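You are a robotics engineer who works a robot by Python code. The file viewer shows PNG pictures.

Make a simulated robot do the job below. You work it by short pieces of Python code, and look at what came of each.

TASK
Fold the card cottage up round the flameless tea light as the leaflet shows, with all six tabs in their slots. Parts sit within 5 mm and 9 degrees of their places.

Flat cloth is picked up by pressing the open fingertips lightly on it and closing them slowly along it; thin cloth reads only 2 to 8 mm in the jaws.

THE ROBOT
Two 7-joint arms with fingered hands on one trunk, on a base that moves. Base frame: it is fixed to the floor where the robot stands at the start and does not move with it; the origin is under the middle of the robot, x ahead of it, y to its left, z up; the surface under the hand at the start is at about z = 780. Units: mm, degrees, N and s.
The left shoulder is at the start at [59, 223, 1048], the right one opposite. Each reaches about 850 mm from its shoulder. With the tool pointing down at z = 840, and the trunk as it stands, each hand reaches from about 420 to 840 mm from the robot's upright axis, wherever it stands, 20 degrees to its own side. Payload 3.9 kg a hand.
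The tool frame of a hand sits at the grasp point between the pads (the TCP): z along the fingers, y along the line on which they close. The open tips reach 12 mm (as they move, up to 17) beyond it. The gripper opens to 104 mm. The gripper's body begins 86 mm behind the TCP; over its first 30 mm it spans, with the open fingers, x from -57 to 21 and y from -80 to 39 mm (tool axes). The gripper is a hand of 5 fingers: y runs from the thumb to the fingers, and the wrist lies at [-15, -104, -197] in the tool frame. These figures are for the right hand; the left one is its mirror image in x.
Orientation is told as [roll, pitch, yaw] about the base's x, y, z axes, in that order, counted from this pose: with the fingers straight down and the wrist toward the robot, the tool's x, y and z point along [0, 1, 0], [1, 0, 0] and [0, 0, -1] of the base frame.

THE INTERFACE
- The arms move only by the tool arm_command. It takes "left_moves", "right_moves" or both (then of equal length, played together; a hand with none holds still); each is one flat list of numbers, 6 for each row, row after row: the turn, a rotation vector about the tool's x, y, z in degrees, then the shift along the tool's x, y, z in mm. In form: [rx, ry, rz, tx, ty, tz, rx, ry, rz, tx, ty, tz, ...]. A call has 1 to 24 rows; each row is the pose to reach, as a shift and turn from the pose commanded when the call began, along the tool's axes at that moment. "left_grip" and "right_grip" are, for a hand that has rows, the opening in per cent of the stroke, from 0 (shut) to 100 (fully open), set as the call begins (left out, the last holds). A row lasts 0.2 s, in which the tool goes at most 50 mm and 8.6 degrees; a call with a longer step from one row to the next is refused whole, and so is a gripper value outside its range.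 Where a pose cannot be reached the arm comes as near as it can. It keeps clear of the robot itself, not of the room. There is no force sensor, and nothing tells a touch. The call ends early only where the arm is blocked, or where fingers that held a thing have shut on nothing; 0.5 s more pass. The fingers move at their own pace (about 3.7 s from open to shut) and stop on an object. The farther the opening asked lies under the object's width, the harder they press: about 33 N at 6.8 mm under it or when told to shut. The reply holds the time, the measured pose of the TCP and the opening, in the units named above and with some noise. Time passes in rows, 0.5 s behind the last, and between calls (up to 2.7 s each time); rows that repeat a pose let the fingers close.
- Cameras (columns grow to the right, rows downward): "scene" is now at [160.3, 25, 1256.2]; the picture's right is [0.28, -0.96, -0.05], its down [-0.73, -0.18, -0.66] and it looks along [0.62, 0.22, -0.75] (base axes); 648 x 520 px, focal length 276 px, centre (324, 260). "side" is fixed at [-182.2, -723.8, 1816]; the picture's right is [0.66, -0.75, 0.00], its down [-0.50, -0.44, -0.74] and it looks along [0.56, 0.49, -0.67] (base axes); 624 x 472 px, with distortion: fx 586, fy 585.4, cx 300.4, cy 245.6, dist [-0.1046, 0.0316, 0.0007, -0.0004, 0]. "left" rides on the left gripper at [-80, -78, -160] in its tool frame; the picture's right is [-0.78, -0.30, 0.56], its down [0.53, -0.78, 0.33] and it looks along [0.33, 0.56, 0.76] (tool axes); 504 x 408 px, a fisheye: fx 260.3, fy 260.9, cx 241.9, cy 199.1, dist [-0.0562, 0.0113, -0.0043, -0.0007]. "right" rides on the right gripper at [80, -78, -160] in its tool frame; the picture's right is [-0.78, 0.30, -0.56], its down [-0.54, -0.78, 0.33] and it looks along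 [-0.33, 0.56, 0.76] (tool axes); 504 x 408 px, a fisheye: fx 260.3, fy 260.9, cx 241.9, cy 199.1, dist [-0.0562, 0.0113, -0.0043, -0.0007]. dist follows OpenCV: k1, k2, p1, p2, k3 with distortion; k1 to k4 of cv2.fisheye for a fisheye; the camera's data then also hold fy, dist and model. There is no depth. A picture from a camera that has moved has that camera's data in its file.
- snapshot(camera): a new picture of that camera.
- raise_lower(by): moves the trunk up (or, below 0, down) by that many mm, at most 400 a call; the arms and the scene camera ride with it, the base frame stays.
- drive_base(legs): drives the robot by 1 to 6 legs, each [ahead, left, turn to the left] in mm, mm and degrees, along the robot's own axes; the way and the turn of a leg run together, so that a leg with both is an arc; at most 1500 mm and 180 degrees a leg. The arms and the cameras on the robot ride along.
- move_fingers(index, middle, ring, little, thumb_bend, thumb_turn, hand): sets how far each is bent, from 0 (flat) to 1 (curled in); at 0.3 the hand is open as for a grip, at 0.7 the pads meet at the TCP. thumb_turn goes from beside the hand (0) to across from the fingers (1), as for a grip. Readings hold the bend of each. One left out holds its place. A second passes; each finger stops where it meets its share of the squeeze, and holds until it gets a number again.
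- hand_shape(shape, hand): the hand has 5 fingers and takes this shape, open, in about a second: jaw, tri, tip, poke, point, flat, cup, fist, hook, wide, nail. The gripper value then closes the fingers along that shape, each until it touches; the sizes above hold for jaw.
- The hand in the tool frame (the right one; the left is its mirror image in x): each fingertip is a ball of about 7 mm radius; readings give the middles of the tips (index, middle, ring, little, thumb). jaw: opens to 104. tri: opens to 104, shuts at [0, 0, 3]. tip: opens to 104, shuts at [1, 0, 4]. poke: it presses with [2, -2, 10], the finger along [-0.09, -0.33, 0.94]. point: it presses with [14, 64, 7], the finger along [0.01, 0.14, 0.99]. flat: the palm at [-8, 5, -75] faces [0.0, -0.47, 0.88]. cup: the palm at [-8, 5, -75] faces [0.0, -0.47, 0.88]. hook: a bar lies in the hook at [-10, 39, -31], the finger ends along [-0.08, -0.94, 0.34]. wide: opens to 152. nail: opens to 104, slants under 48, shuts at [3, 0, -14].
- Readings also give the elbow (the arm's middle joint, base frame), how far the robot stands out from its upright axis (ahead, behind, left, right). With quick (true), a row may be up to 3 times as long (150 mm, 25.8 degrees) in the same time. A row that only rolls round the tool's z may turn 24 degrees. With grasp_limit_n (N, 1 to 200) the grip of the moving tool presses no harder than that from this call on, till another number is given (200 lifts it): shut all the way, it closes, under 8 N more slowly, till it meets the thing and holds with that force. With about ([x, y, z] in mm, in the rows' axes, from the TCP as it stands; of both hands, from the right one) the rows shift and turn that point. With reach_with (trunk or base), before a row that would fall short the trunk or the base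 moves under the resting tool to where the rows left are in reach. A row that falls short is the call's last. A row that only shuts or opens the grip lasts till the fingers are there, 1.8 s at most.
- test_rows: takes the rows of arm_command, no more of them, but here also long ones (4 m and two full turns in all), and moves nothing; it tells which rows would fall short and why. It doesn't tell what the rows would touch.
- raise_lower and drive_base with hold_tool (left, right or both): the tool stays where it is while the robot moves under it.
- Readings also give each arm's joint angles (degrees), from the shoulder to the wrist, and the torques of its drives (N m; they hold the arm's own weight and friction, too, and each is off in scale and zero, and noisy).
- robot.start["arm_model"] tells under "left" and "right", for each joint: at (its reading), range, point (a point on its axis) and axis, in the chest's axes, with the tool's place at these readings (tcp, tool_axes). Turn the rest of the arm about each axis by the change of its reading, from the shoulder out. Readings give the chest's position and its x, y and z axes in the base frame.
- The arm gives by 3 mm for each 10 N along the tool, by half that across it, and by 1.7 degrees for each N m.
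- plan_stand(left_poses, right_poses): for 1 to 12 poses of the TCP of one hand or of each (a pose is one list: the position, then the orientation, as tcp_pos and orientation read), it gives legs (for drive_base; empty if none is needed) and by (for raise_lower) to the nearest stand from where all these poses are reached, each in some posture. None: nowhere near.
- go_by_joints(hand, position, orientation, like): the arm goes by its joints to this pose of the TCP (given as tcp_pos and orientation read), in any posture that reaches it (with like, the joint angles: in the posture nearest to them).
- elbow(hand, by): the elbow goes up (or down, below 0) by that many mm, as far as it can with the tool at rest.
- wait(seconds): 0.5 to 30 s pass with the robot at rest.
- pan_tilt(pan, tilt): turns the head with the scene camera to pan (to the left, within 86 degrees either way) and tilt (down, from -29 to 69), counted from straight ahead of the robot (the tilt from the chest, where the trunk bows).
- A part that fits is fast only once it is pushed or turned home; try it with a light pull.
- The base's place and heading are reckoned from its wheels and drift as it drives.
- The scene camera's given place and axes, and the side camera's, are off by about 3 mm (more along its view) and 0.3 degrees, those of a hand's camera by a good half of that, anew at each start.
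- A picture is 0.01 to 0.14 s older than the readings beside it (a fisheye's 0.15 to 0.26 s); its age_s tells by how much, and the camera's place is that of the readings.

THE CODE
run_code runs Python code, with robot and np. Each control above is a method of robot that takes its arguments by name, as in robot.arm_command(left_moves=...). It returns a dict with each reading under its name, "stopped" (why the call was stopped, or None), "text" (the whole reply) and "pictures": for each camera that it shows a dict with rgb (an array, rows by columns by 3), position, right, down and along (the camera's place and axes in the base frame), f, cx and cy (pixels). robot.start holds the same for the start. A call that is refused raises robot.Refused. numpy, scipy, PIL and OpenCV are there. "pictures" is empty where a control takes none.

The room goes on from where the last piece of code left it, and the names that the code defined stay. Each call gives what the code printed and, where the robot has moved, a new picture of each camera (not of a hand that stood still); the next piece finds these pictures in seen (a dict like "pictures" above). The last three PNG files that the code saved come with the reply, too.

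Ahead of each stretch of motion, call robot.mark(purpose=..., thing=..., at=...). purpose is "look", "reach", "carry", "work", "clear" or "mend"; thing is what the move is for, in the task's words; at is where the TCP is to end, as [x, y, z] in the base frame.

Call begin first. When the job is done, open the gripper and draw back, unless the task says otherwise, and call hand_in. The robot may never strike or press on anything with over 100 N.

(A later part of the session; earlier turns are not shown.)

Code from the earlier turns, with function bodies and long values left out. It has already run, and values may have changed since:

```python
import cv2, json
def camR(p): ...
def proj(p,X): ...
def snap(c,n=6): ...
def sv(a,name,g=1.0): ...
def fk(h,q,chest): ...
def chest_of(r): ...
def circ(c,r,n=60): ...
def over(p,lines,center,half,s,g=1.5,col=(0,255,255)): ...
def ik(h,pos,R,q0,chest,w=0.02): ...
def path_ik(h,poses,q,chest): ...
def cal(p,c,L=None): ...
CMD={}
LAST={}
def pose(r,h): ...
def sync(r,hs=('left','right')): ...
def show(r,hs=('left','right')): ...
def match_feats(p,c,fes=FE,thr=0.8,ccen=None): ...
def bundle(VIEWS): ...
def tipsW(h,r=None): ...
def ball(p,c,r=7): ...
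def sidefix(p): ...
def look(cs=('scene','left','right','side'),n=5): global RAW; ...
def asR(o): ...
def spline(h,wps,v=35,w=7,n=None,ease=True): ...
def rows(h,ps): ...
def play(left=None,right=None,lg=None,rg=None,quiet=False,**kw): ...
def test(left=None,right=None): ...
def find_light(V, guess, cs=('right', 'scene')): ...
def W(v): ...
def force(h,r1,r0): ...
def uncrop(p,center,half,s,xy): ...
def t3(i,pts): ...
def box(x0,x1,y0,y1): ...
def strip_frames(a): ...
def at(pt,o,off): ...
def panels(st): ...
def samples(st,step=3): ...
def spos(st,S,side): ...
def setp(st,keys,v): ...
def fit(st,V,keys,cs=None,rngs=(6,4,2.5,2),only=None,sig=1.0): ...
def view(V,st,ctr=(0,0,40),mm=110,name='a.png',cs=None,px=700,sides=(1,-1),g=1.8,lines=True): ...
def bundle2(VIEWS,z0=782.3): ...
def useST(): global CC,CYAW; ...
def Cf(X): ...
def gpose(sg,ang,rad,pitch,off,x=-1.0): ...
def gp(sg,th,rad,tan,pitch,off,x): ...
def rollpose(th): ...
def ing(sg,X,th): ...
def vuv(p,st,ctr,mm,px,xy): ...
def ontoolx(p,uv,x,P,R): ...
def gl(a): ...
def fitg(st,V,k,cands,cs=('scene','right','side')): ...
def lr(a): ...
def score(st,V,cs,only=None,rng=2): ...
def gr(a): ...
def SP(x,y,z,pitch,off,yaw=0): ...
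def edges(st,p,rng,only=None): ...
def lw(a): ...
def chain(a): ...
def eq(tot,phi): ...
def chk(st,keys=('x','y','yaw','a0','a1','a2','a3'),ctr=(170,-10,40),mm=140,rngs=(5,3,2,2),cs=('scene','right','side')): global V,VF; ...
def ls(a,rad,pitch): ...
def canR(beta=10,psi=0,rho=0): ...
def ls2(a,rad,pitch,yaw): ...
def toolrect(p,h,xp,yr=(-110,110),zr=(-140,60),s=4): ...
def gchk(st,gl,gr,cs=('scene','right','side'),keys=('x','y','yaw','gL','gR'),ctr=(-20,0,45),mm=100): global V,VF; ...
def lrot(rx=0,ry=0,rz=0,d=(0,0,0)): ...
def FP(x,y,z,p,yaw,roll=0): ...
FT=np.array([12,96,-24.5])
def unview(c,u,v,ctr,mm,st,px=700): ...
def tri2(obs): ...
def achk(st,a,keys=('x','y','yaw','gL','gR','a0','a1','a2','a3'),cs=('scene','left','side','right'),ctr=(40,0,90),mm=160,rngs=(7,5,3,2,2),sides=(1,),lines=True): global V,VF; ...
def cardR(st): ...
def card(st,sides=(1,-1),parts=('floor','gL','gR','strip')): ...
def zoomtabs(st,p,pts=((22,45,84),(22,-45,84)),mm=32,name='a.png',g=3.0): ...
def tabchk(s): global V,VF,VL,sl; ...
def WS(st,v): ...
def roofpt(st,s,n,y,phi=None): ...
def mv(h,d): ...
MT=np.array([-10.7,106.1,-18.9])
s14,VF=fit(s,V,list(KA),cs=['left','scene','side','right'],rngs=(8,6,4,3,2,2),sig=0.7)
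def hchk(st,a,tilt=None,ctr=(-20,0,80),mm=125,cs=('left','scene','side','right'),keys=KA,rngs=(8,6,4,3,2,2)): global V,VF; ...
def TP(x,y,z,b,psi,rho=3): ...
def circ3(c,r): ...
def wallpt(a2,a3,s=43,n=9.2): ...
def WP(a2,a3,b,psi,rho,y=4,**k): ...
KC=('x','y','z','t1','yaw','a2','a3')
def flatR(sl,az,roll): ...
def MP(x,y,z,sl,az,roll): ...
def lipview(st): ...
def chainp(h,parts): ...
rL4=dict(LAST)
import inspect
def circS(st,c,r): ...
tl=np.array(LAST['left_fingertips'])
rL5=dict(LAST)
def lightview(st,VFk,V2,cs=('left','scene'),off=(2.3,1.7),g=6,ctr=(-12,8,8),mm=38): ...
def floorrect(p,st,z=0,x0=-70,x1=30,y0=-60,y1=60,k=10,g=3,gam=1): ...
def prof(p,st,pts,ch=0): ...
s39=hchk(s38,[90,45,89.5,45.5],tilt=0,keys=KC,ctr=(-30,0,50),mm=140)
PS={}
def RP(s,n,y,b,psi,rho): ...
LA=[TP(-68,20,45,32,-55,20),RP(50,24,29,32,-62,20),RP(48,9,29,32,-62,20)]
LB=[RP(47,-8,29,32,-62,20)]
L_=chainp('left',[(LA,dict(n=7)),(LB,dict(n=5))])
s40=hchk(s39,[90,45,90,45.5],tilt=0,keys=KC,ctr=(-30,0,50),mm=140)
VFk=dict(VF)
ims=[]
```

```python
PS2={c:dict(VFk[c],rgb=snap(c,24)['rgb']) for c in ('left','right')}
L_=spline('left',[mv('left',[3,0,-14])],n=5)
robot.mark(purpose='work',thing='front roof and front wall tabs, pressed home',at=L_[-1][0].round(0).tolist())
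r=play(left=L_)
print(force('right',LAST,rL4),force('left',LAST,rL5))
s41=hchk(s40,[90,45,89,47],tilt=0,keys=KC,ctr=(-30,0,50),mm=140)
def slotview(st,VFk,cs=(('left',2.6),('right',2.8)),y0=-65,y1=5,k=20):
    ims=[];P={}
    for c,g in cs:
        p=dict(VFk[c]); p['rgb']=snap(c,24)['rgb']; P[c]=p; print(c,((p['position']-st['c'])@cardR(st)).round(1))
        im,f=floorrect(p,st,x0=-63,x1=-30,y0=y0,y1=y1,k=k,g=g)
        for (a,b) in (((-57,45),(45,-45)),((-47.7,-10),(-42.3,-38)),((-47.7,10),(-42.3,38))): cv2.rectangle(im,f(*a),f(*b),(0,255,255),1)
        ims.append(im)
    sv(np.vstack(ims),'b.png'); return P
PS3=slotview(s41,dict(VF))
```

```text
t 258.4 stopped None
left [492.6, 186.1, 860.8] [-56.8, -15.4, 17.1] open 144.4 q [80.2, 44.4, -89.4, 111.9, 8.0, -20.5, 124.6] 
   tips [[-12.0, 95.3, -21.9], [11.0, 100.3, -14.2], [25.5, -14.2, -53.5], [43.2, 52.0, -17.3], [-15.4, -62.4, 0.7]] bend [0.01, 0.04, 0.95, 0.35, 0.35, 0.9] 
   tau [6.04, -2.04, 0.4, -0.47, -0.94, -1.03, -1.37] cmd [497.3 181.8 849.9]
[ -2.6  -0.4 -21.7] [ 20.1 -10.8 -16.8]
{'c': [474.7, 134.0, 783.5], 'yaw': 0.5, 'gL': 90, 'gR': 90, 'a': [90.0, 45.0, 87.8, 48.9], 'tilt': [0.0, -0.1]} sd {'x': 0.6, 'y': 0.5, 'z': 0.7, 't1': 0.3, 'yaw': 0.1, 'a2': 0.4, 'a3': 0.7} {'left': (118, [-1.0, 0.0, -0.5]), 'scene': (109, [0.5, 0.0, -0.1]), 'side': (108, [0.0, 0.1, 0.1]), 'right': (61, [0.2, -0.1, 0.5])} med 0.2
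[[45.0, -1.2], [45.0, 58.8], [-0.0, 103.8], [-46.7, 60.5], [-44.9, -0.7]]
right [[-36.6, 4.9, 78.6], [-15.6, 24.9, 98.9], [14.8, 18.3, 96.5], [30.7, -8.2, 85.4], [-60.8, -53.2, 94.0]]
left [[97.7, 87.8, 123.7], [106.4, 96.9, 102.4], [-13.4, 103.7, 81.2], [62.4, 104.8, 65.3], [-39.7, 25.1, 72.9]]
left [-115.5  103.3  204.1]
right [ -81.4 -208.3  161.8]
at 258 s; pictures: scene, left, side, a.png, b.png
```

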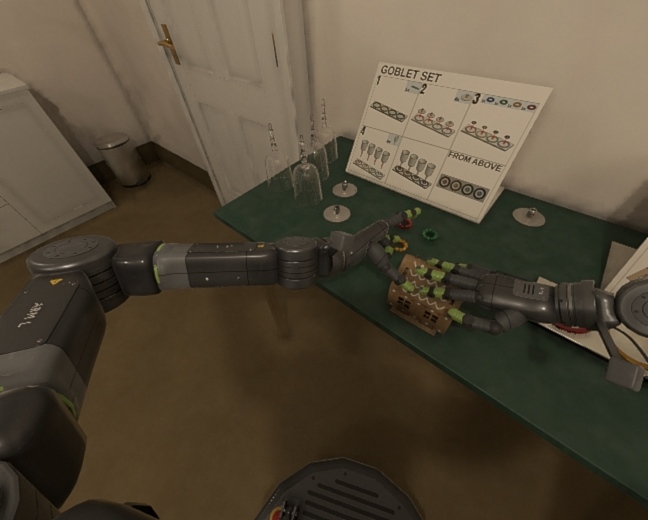

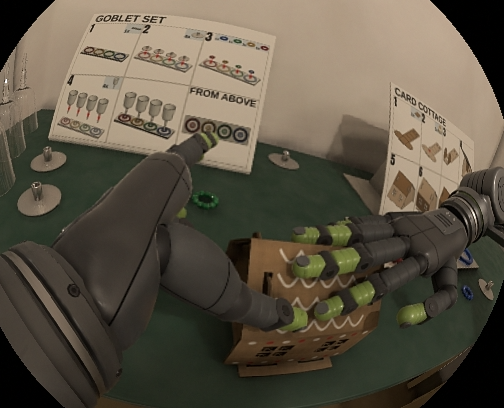

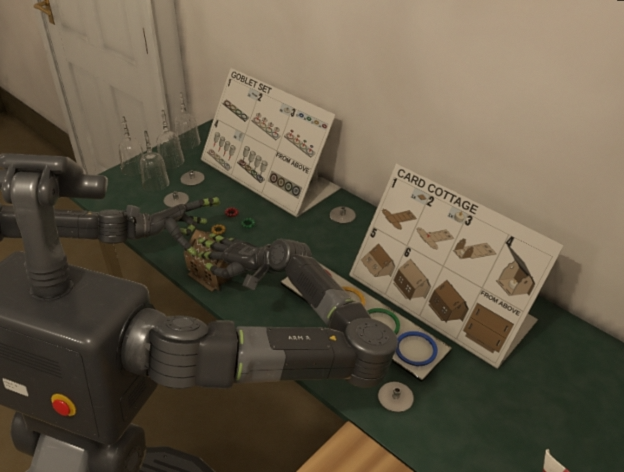

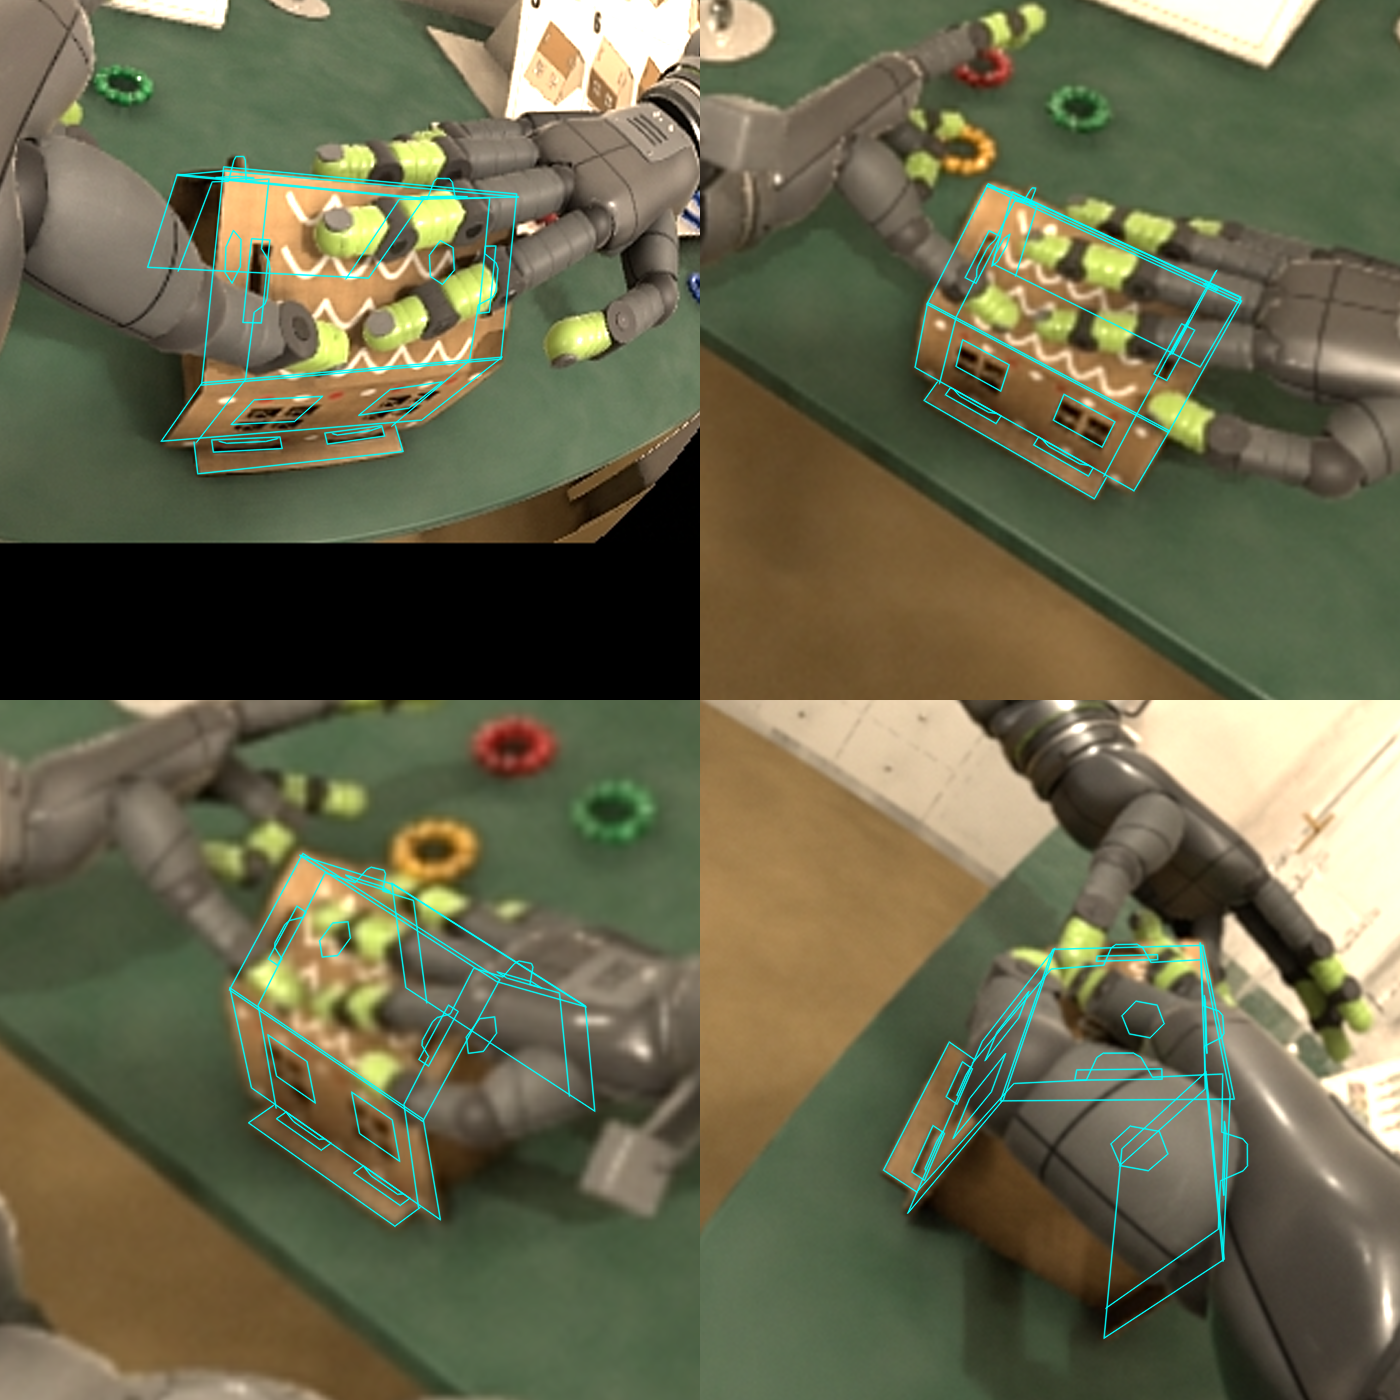

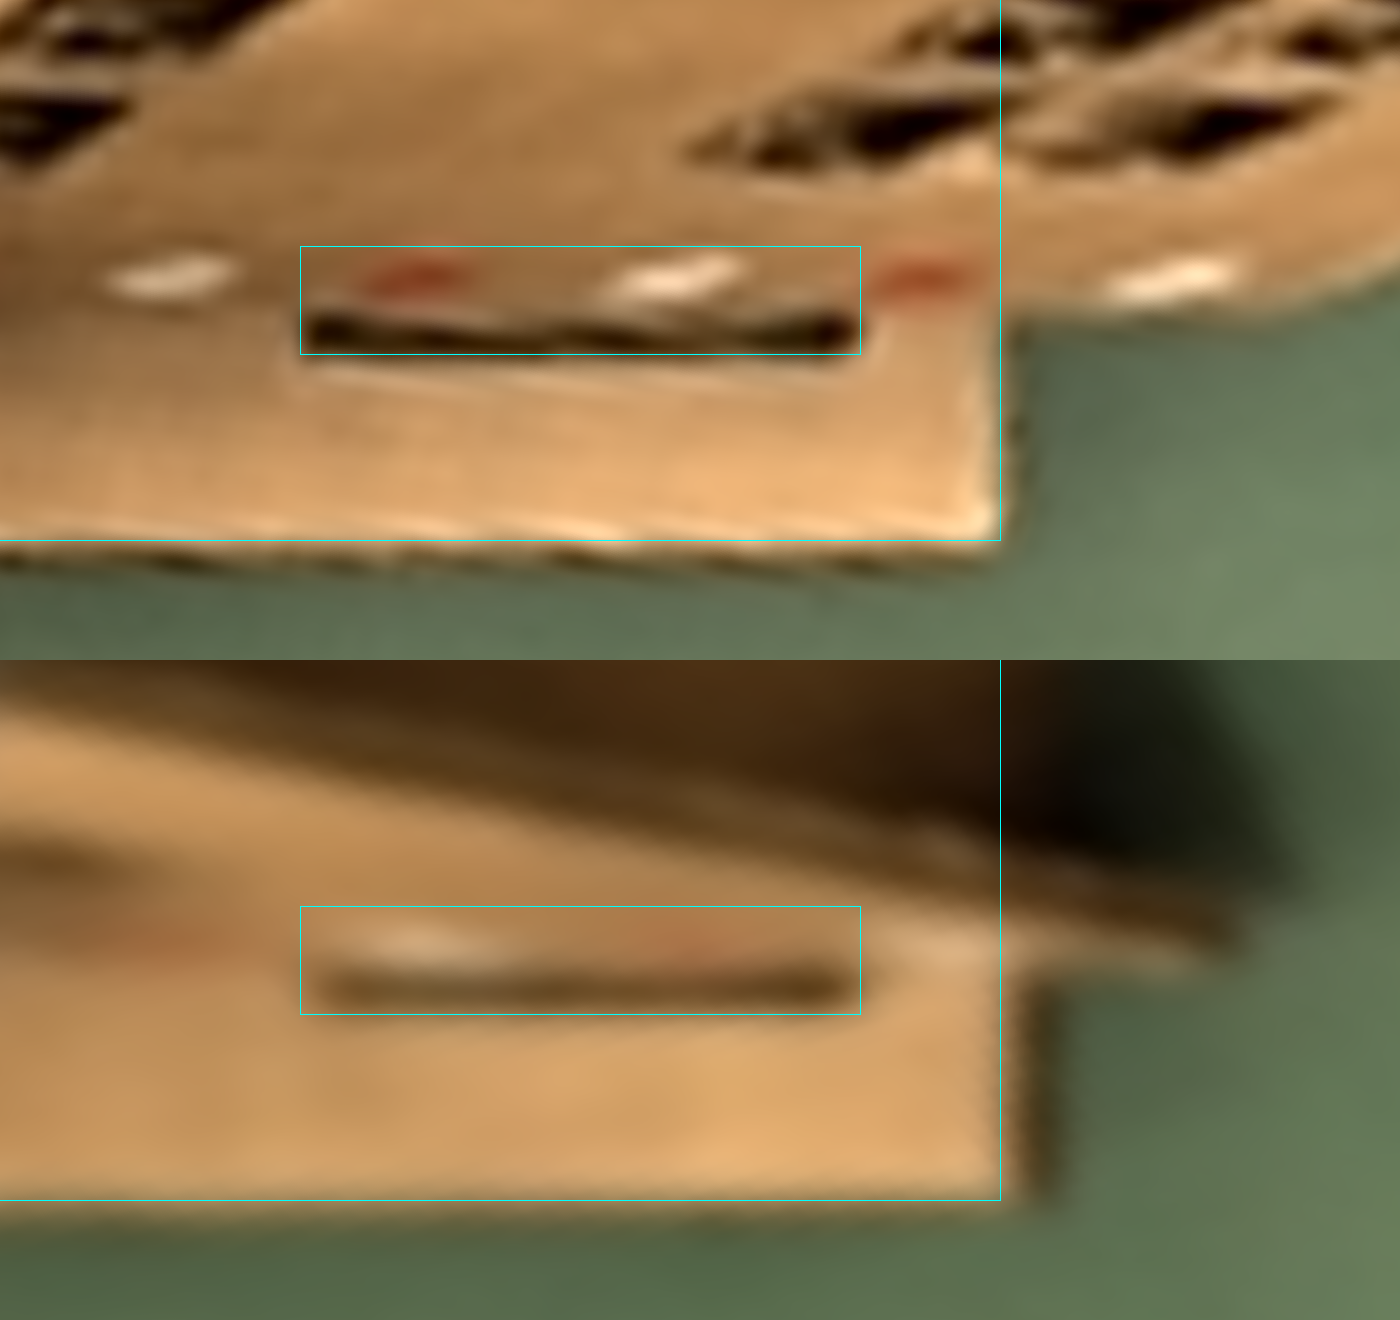

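```python
L_=spline('left',[mv('left',[3,1.5,-9])],n=4)
robot.mark(purpose='work',thing='front roof and front wall tabs, pressed home',at=L_[-1][0].round(0).tolist())
r=play(left=L_)
print(force('right',LAST,rL4),force('left',LAST,rL5))
s42=hchk(s41,[90,45,89,47],tilt=0,keys=KC,ctr=(-30,0,50),mm=140)
PS4=slotview(s42,dict(VF))
```

```text
t 259.7 stopped None
left [494.7, 188.4, 854.4] [-57.3, -15.1, 17.1] open 144.7 q [79.1, 44.2, -89.0, 110.7, 7.4, -19.3, 124.7] 
   tips [[-12.0, 95.3, -21.9], [11.0, 100.3, -14.2], [25.5, -14.2, -53.5], [43.2, 52.0, -17.3], [-21.0, -63.9, -1.5]] bend [0.01, 0.04, 0.95, 0.35, 0.35, 0.88] 
   tau [5.31, -1.64, -0.96, -1.26, -1.04, -1.63, -1.69] cmd [500.3 183.3 840.9]
[ -2.3   0.9 -22.1] [ 21.6 -10.3 -19.9]
{'c': [475.2, 134.2, 783.3], 'yaw': 0.6, 'gL': 90, 'gR': 90, 'a': [90.0, 45.0, 89.6, 45.4], 'tilt': [0.0, -0.1]} sd {'x': 0.7, 'y': 0.5, 'z': 0.6, 't1': 0.2, 'yaw': 0.1, 'a2': 0.4, 'a3': 0.6} {'left': (127, [-1.2, -0.2, -0.3]), 'scene': (110, [0.4, 0.2, -0.1]), 'side': (101, [0.0, 0.1, 0.1]), 'right': (61, [0.3, -0.0, 0.3])} med 0.19
[[45.0, -1.2], [45.0, 58.8], [-0.0, 103.8], [-45.3, 59.1], [-45.2, -2.2]]
right [[-36.5, 4.9, 75.3], [-16.6, 25.7, 96.5], [14.0, 18.9, 97.7], [29.2, -8.6, 84.9], [-63.9, -52.3, 91.8]]
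left [[99.5, 90.0, 117.0], [108.3, 98.8, 95.6], [-11.6, 105.9, 74.6], [64.2, 106.6, 58.5], [-40.8, 25.4, 72.3]]
left [-113.6  106.4  196.8]
right [ -82.7 -208.1  161.8]
at 260 s; pictures: scene, left, side, a.png, b.png
```

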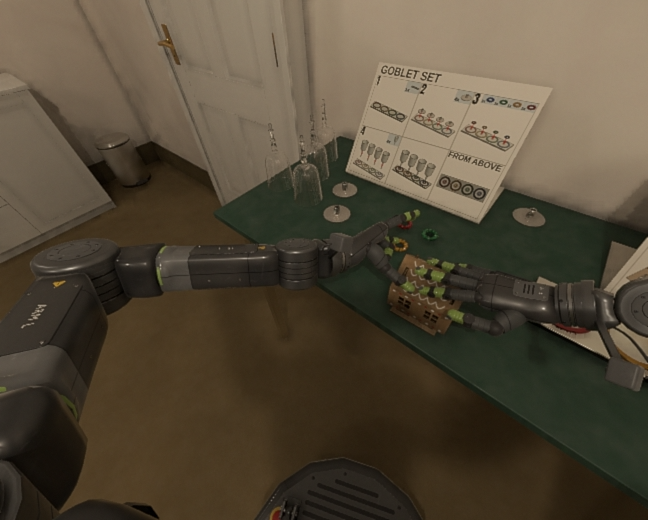

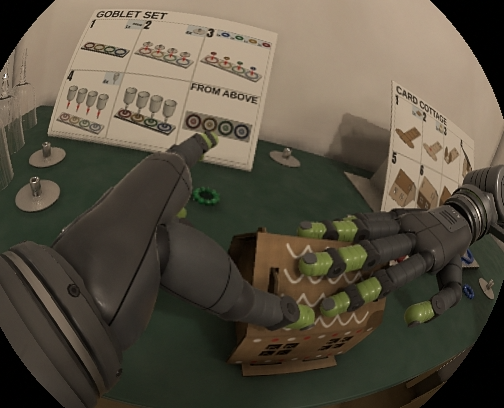

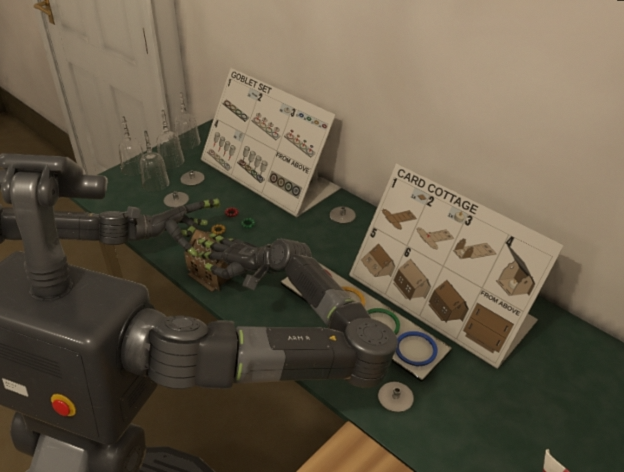

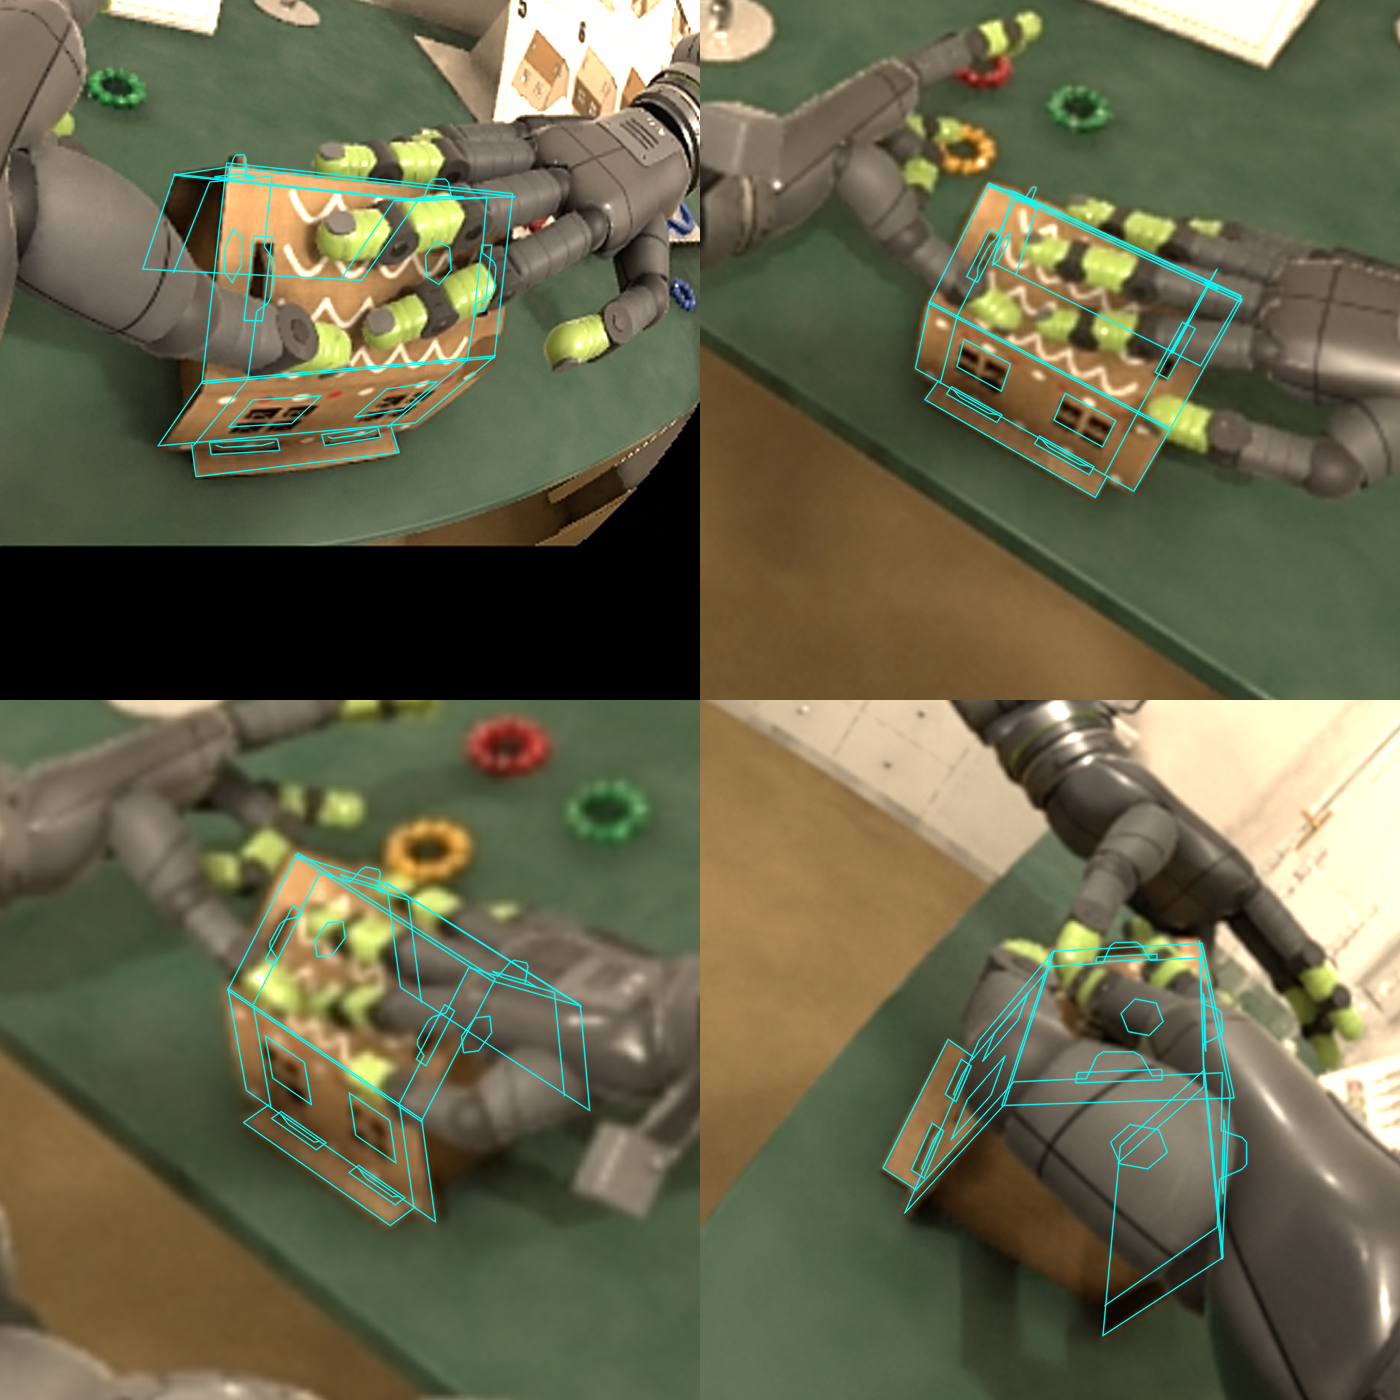

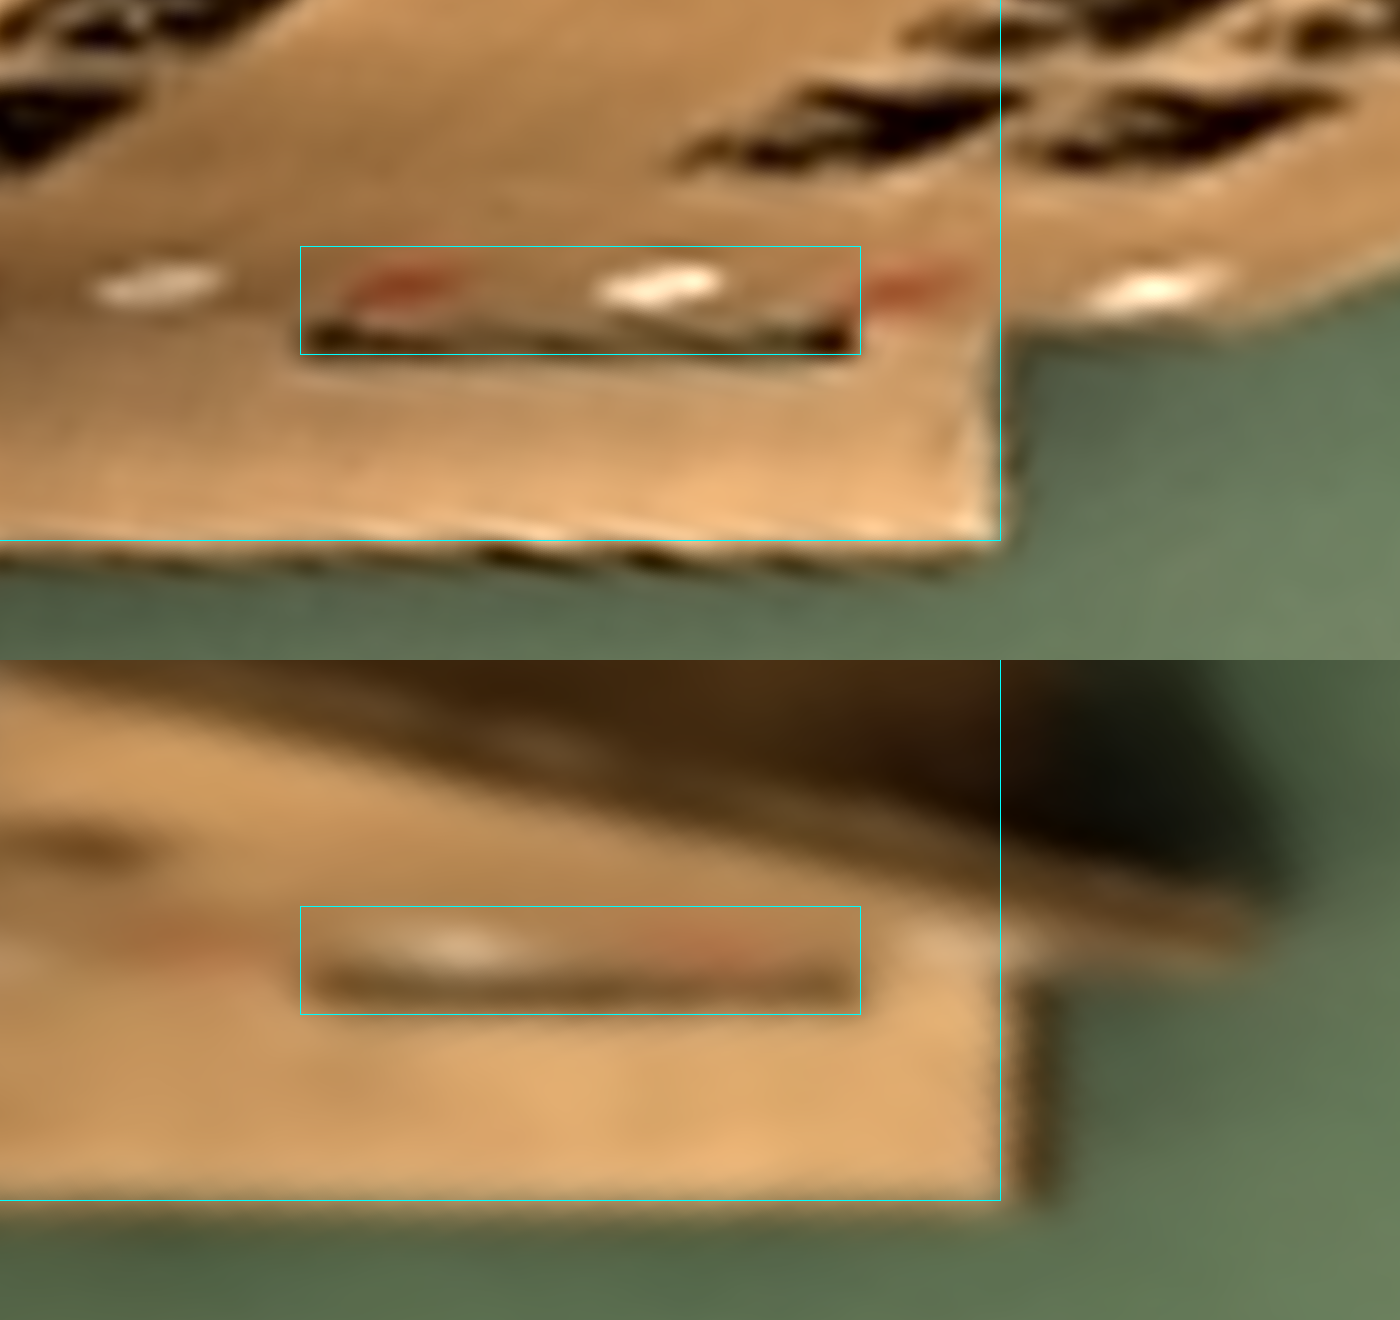

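```python
s42['tilt']=[0,0]; s42['c']=np.array([475.2,134.2,782.4]); ST=s42; useST()
LA=[TP(-41,29,75,32,-62,20),TP(-62,36,88,32,-62,20),TP(-105,65,78,32,-62,20),TP(-140,92,58,32,-62,20)]
L_=spline('left',LA,n=10)
t_=robot.test_rows(left_moves=rows('left',L_)); print(t_['text'])
if 'every row is in reach' in t_['text']:
    robot.mark(purpose='clear',thing='card cottage',at=L_[-1][0].round(0).tolist())
    r=play(left=L_)
    robot.mark(purpose='clear',thing='card cottage',at=CMD['right'][0].round(0).tolist())
    r=robot.move_fingers(index=0.0,hand='right'); show(r,['right'])
    print(force('right',LAST,rL4))
    s43=hchk(s42,[90,45,90,45],tilt=0,keys=KC,ctr=(-30,0,50),mm=140)
    PS5=slotview(s43,dict(VF),y0=-65,y1=65,k=11)
```

```text
every row is in reach
left fingertips at the last pose, as now bent (base frame): [[459.0, 280.0, 906.0], [469.0, 290.0, 886.0], [349.0, 295.0, 862.0], [426.0, 297.0, 848.0], [322.0, 213.0, 856.0]]
t 262.2 stopped None
left [382.7, 244.4, 856.7] [-56.3, -17.1, 17.8] open 135.9 q [67.5, 67.4, -82.0, 129.4, -1.9, -15.6, 126.6] 
   tips [[-12.0, 95.3, -21.9], [11.0, 100.3, -14.2], [25.5, -14.2, -53.5], [43.2, 52.0, -17.3], [-1.1, -54.2, 2.9]] bend [0.01, 0.04, 0.95, 0.35, 0.36, 0.97] 
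   tau [9.0, 3.75, 6.18, 2.81, -0.29, 0.43, -0.17] cmd [382.7 243.9 857. ]
t 263.2 stopped None
right [453.0, 59.7, 812.3] [3.6, -19.1, 95.0] open 51.2 q [72.8, 62.1, -73.4, 114.2, 109.7, -40.0, -38.0] 
   tips [[9.2, 92.4, -20.5], [-10.2, 114.6, -32.2], [-40.2, 107.4, -38.9], [-54.4, 75.9, -36.1], [40.8, 41.9, -49.2]] bend [0.02, 0.0, 0.0, 0.0, 0.97, 0.06] 
   tau [3.83, 5.14, -2.57, 0.61, -1.14, -2.42, 0.28] cmd [452.6  57.1 800.4]
[ -1.4  -1.6 -21.1]
{'c': [475.5, 134.0, 783.8], 'yaw': 0.7, 'gL': 90, 'gR': 90, 'a': [90.0, 45.0, 90.3, 44.7], 'tilt': [0.0, -0.5]} sd {'x': 0.6, 'y': 0.7, 'z': 0.6, 't1': 0.3, 'yaw': 0.1, 'a2': 0.3, 'a3': 0.5} {'left': (148, [-0.2, 1.0, -0.4]), 'scene': (118, [0.4, -0.2, -0.0]), 'side': (120, [0.1, -0.0, 0.1]), 'right': (67, [-0.2, -0.5, 0.3])} med 0.29
[[45.0, -1.2], [45.0, 58.8], [-0.0, 103.8], [-44.8, 58.6], [-44.7, -2.7]]
right [[-36.6, 5.6, 79.0], [-17.7, 24.6, 96.0], [13.2, 18.5, 97.9], [29.2, -8.9, 83.9], [-61.8, -54.3, 91.6]]
left [[-12.5, 147.6, 122.0], [-3.5, 157.1, 101.1], [-123.0, 163.0, 77.8], [-46.9, 165.2, 63.3], [-139.0, 93.6, 57.4]]
left [-227.3  158.8  200.9]
right [ -80.5 -207.9  161.3]
at 263 s; pictures: scene, left, side, a.png, b.png
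```

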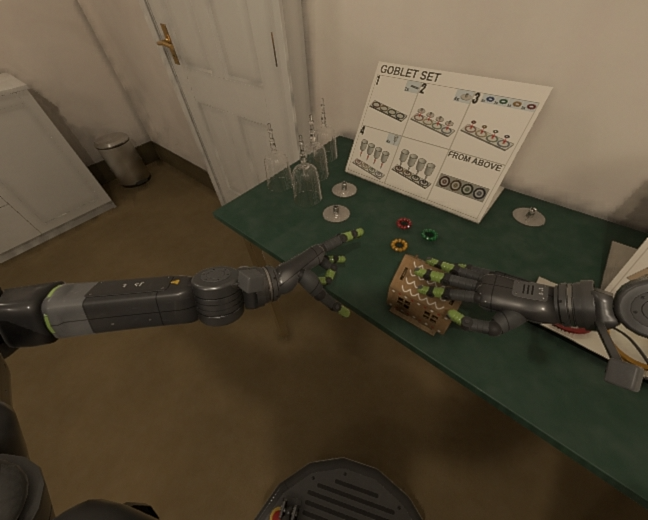

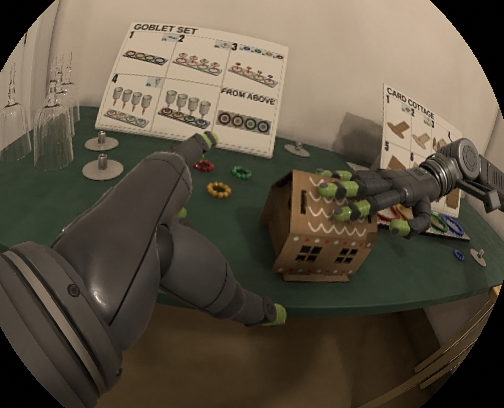

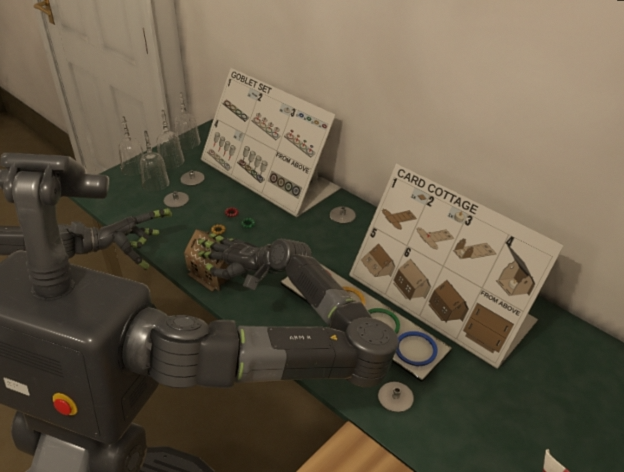

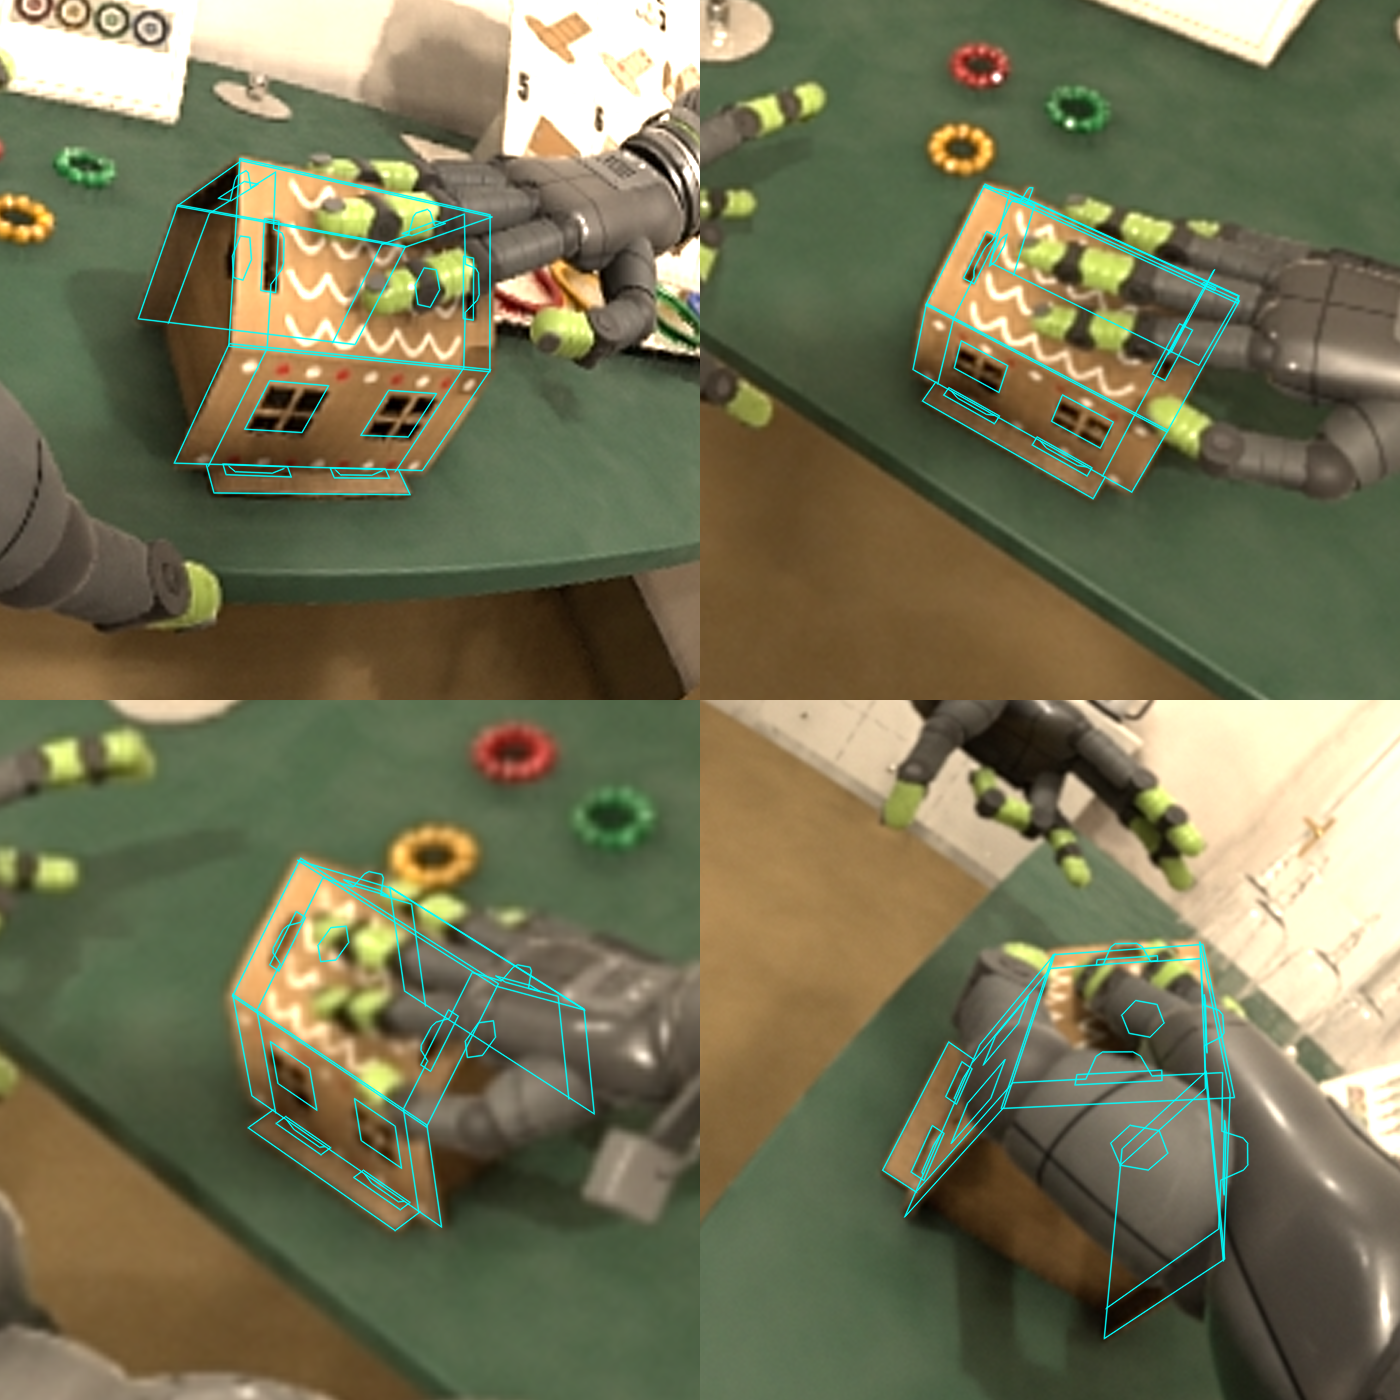

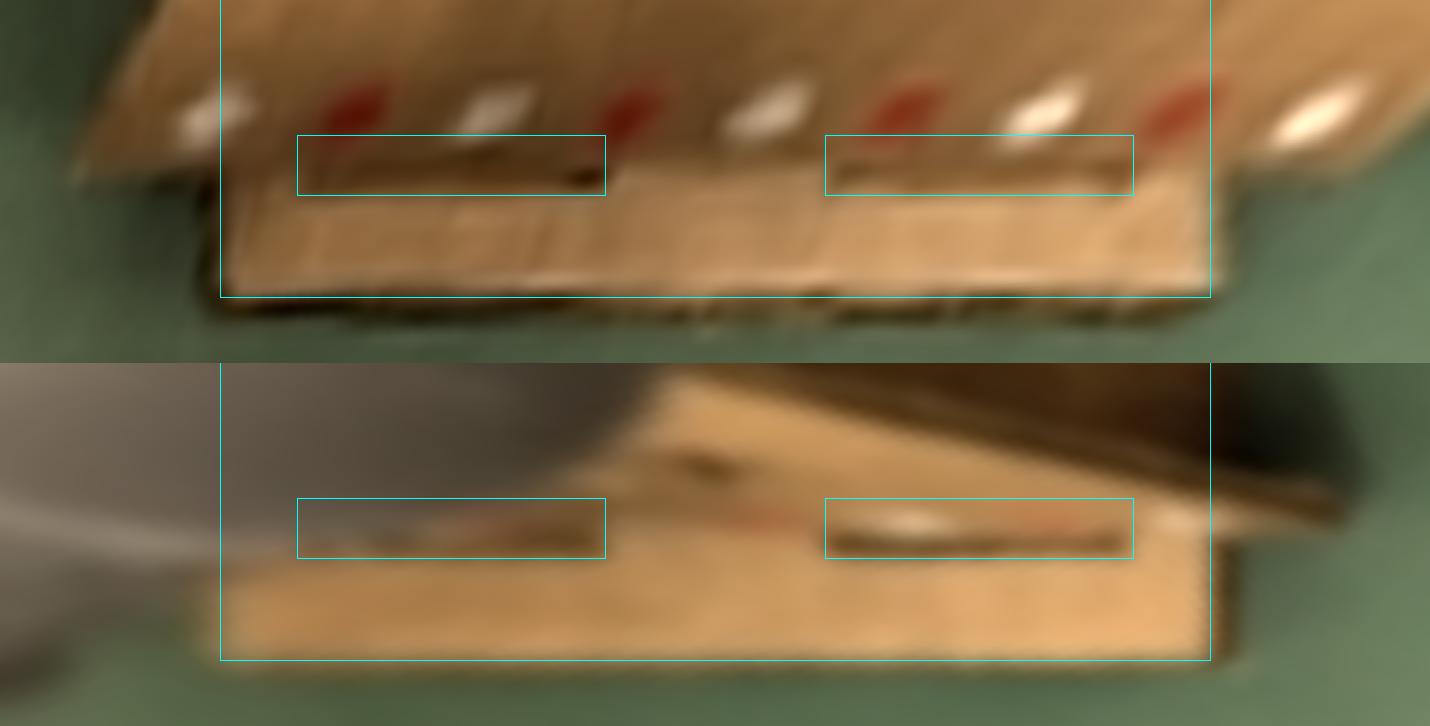

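```python
pr=PS5['right']; p0,R0=pose(LAST,'right')
Rc=camR(pr)@R0
for o in ([15,-16,70],[20,-25,70],[20,-25,60]):
    p,R=at(W([0,-255,262]),o,[80,-78,-160])
    q=dict(pr); M=Rc@R.T; q.update(position=p+R@[80,-78,-160],right=M[0],down=M[1],along=M[2])
    print(o,p.round(),'win px',proj(q,W([0,-45,71])).round(),'tips',np.round([Cf(p+R@t) for t in (FT,MT,[6,59,3],[0,-60,2],[47,43,-48])]).tolist())
    R_=spline('right',[mv('right',[3,0,50]),(p,R)],n=12); test(right=R_)
```

```text
[15, -16, 70] [353.  11. 973.] win px [[209. 423.]] tips [[-197.0, -134.0, 257.0], [-203.0, -110.0, 263.0], [-177.0, -122.0, 217.0], [-73.0, -125.0, 158.0], [-148.0, -179.0, 240.0]]
every row is in reach
right fingertips at the last pose, as now bent (base frame): [[282.0, 2.0, 1036.0], [272.0, 18.0, 1061.0], [289.0, 43.0, 1070.0], [317.0, 56.0, 1055.0], [332.0, -41.0, 1025.0]]
[20, -25, 70] [ 348.   17. 1000.] win px [[161. 433.]] tips [[-200.0, -142.0, 282.0], [-207.0, -119.0, 292.0], [-181.0, -122.0, 244.0], [-79.0, -112.0, 184.0], [-151.0, -181.0, 257.0]]
every row is in reach
right fingertips at the last pose, as now bent (base frame): [[278.0, -5.0, 1062.0], [269.0, 6.0, 1089.0], [285.0, 30.0, 1102.0], [313.0, 47.0, 1090.0], [329.0, -43.0, 1042.0]]
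[20, -25, 60] [ 374.   38. 1000.] win px [[155. 402.]] tips [[-177.0, -109.0, 282.0], [-180.0, -86.0, 292.0], [-156.0, -93.0, 244.0], [-53.0, -100.0, 184.0], [-136.0, -156.0, 257.0]]
every row is in reach
right fingertips at the last pose, as now bent (base frame): [[301.0, 28.0, 1062.0], [294.0, 40.0, 1089.0], [314.0, 61.0, 1102.0], [344.0, 73.0, 1090.0], [345.0, -18.0, 1042.0]]
at 263 s; pictures: scene, side
```

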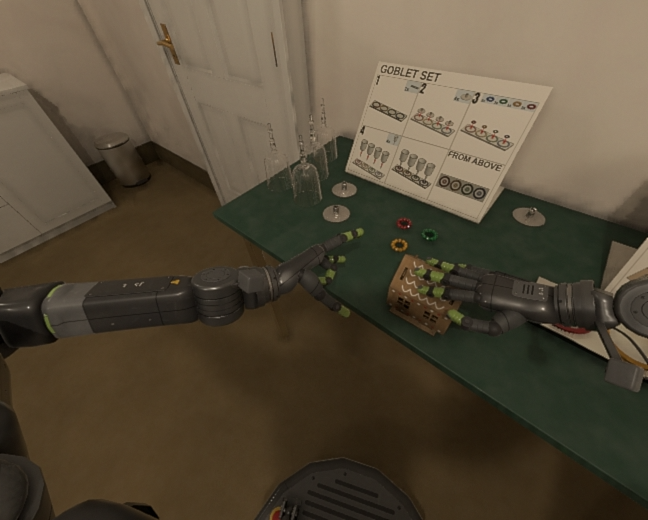

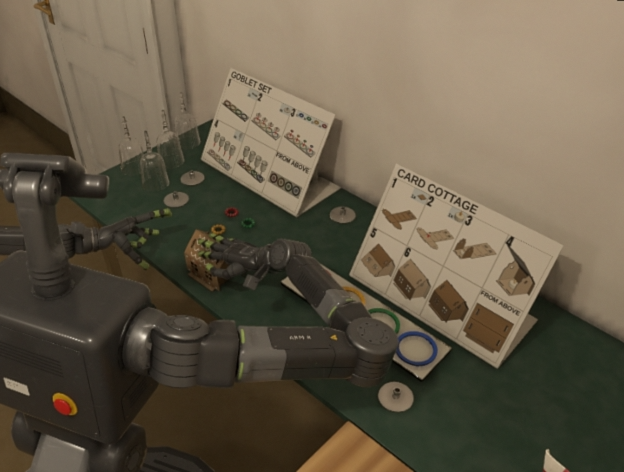

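```python
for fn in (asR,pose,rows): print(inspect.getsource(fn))
import types
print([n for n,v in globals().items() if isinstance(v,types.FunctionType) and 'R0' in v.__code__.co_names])
Rcur=R0.copy(); R0=np.array([[0,1,0],[1,0,0],[0,0,-1.]])
print(np.abs(pose(LAST,'right')[1]-Rcur).max(), np.abs(asR([5,-16,95])-CMD['right'][1]).max())
for o in ([15,-16,80],[25,-20,70],[30,-25,60]):
    p,R=at(W([0,-255,262]),o,[80,-78,-160])
    q=dict(pr); M=Rc@R.T; q.update(position=p+R@[80,-78,-160],right=M[0],down=M[1],along=M[2])
    print(o,p.round(),'win px',proj(q,W([0,-45,71])).round(),'tips',np.round([Cf(p+R@t) for t in (FT,MT,[6,59,3],[0,-60,2],[47,43,-48])]).tolist())
    R_=spline('right',[mv('right',[3,0,50]),(p,R)],n=12); print(robot.test_rows(right_moves=rows('right',R_))['text'][:200])
```

```text
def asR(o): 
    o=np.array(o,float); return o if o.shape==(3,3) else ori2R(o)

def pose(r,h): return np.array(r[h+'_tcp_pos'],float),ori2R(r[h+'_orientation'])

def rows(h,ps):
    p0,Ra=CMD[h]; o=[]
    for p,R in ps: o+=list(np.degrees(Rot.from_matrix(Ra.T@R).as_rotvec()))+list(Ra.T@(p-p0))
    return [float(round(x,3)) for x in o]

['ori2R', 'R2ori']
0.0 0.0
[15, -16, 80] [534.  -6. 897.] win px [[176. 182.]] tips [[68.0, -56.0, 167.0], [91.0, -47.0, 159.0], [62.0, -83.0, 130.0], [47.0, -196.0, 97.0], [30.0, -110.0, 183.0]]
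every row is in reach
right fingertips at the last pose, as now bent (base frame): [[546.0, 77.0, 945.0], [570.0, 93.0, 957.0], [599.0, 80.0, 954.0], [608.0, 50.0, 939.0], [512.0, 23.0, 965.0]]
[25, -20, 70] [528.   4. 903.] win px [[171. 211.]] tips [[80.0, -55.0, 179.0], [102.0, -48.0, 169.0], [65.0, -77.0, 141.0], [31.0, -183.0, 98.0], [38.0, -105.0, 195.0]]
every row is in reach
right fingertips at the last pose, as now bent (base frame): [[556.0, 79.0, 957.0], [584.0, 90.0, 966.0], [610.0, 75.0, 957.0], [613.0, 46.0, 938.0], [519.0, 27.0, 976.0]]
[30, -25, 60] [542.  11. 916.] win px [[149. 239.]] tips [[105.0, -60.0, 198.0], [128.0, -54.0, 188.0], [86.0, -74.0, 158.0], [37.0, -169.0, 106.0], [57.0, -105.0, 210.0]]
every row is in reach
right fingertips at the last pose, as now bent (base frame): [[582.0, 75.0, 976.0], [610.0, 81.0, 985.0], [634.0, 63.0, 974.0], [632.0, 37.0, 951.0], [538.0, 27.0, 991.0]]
at 263 s; pictures: scene, side
```

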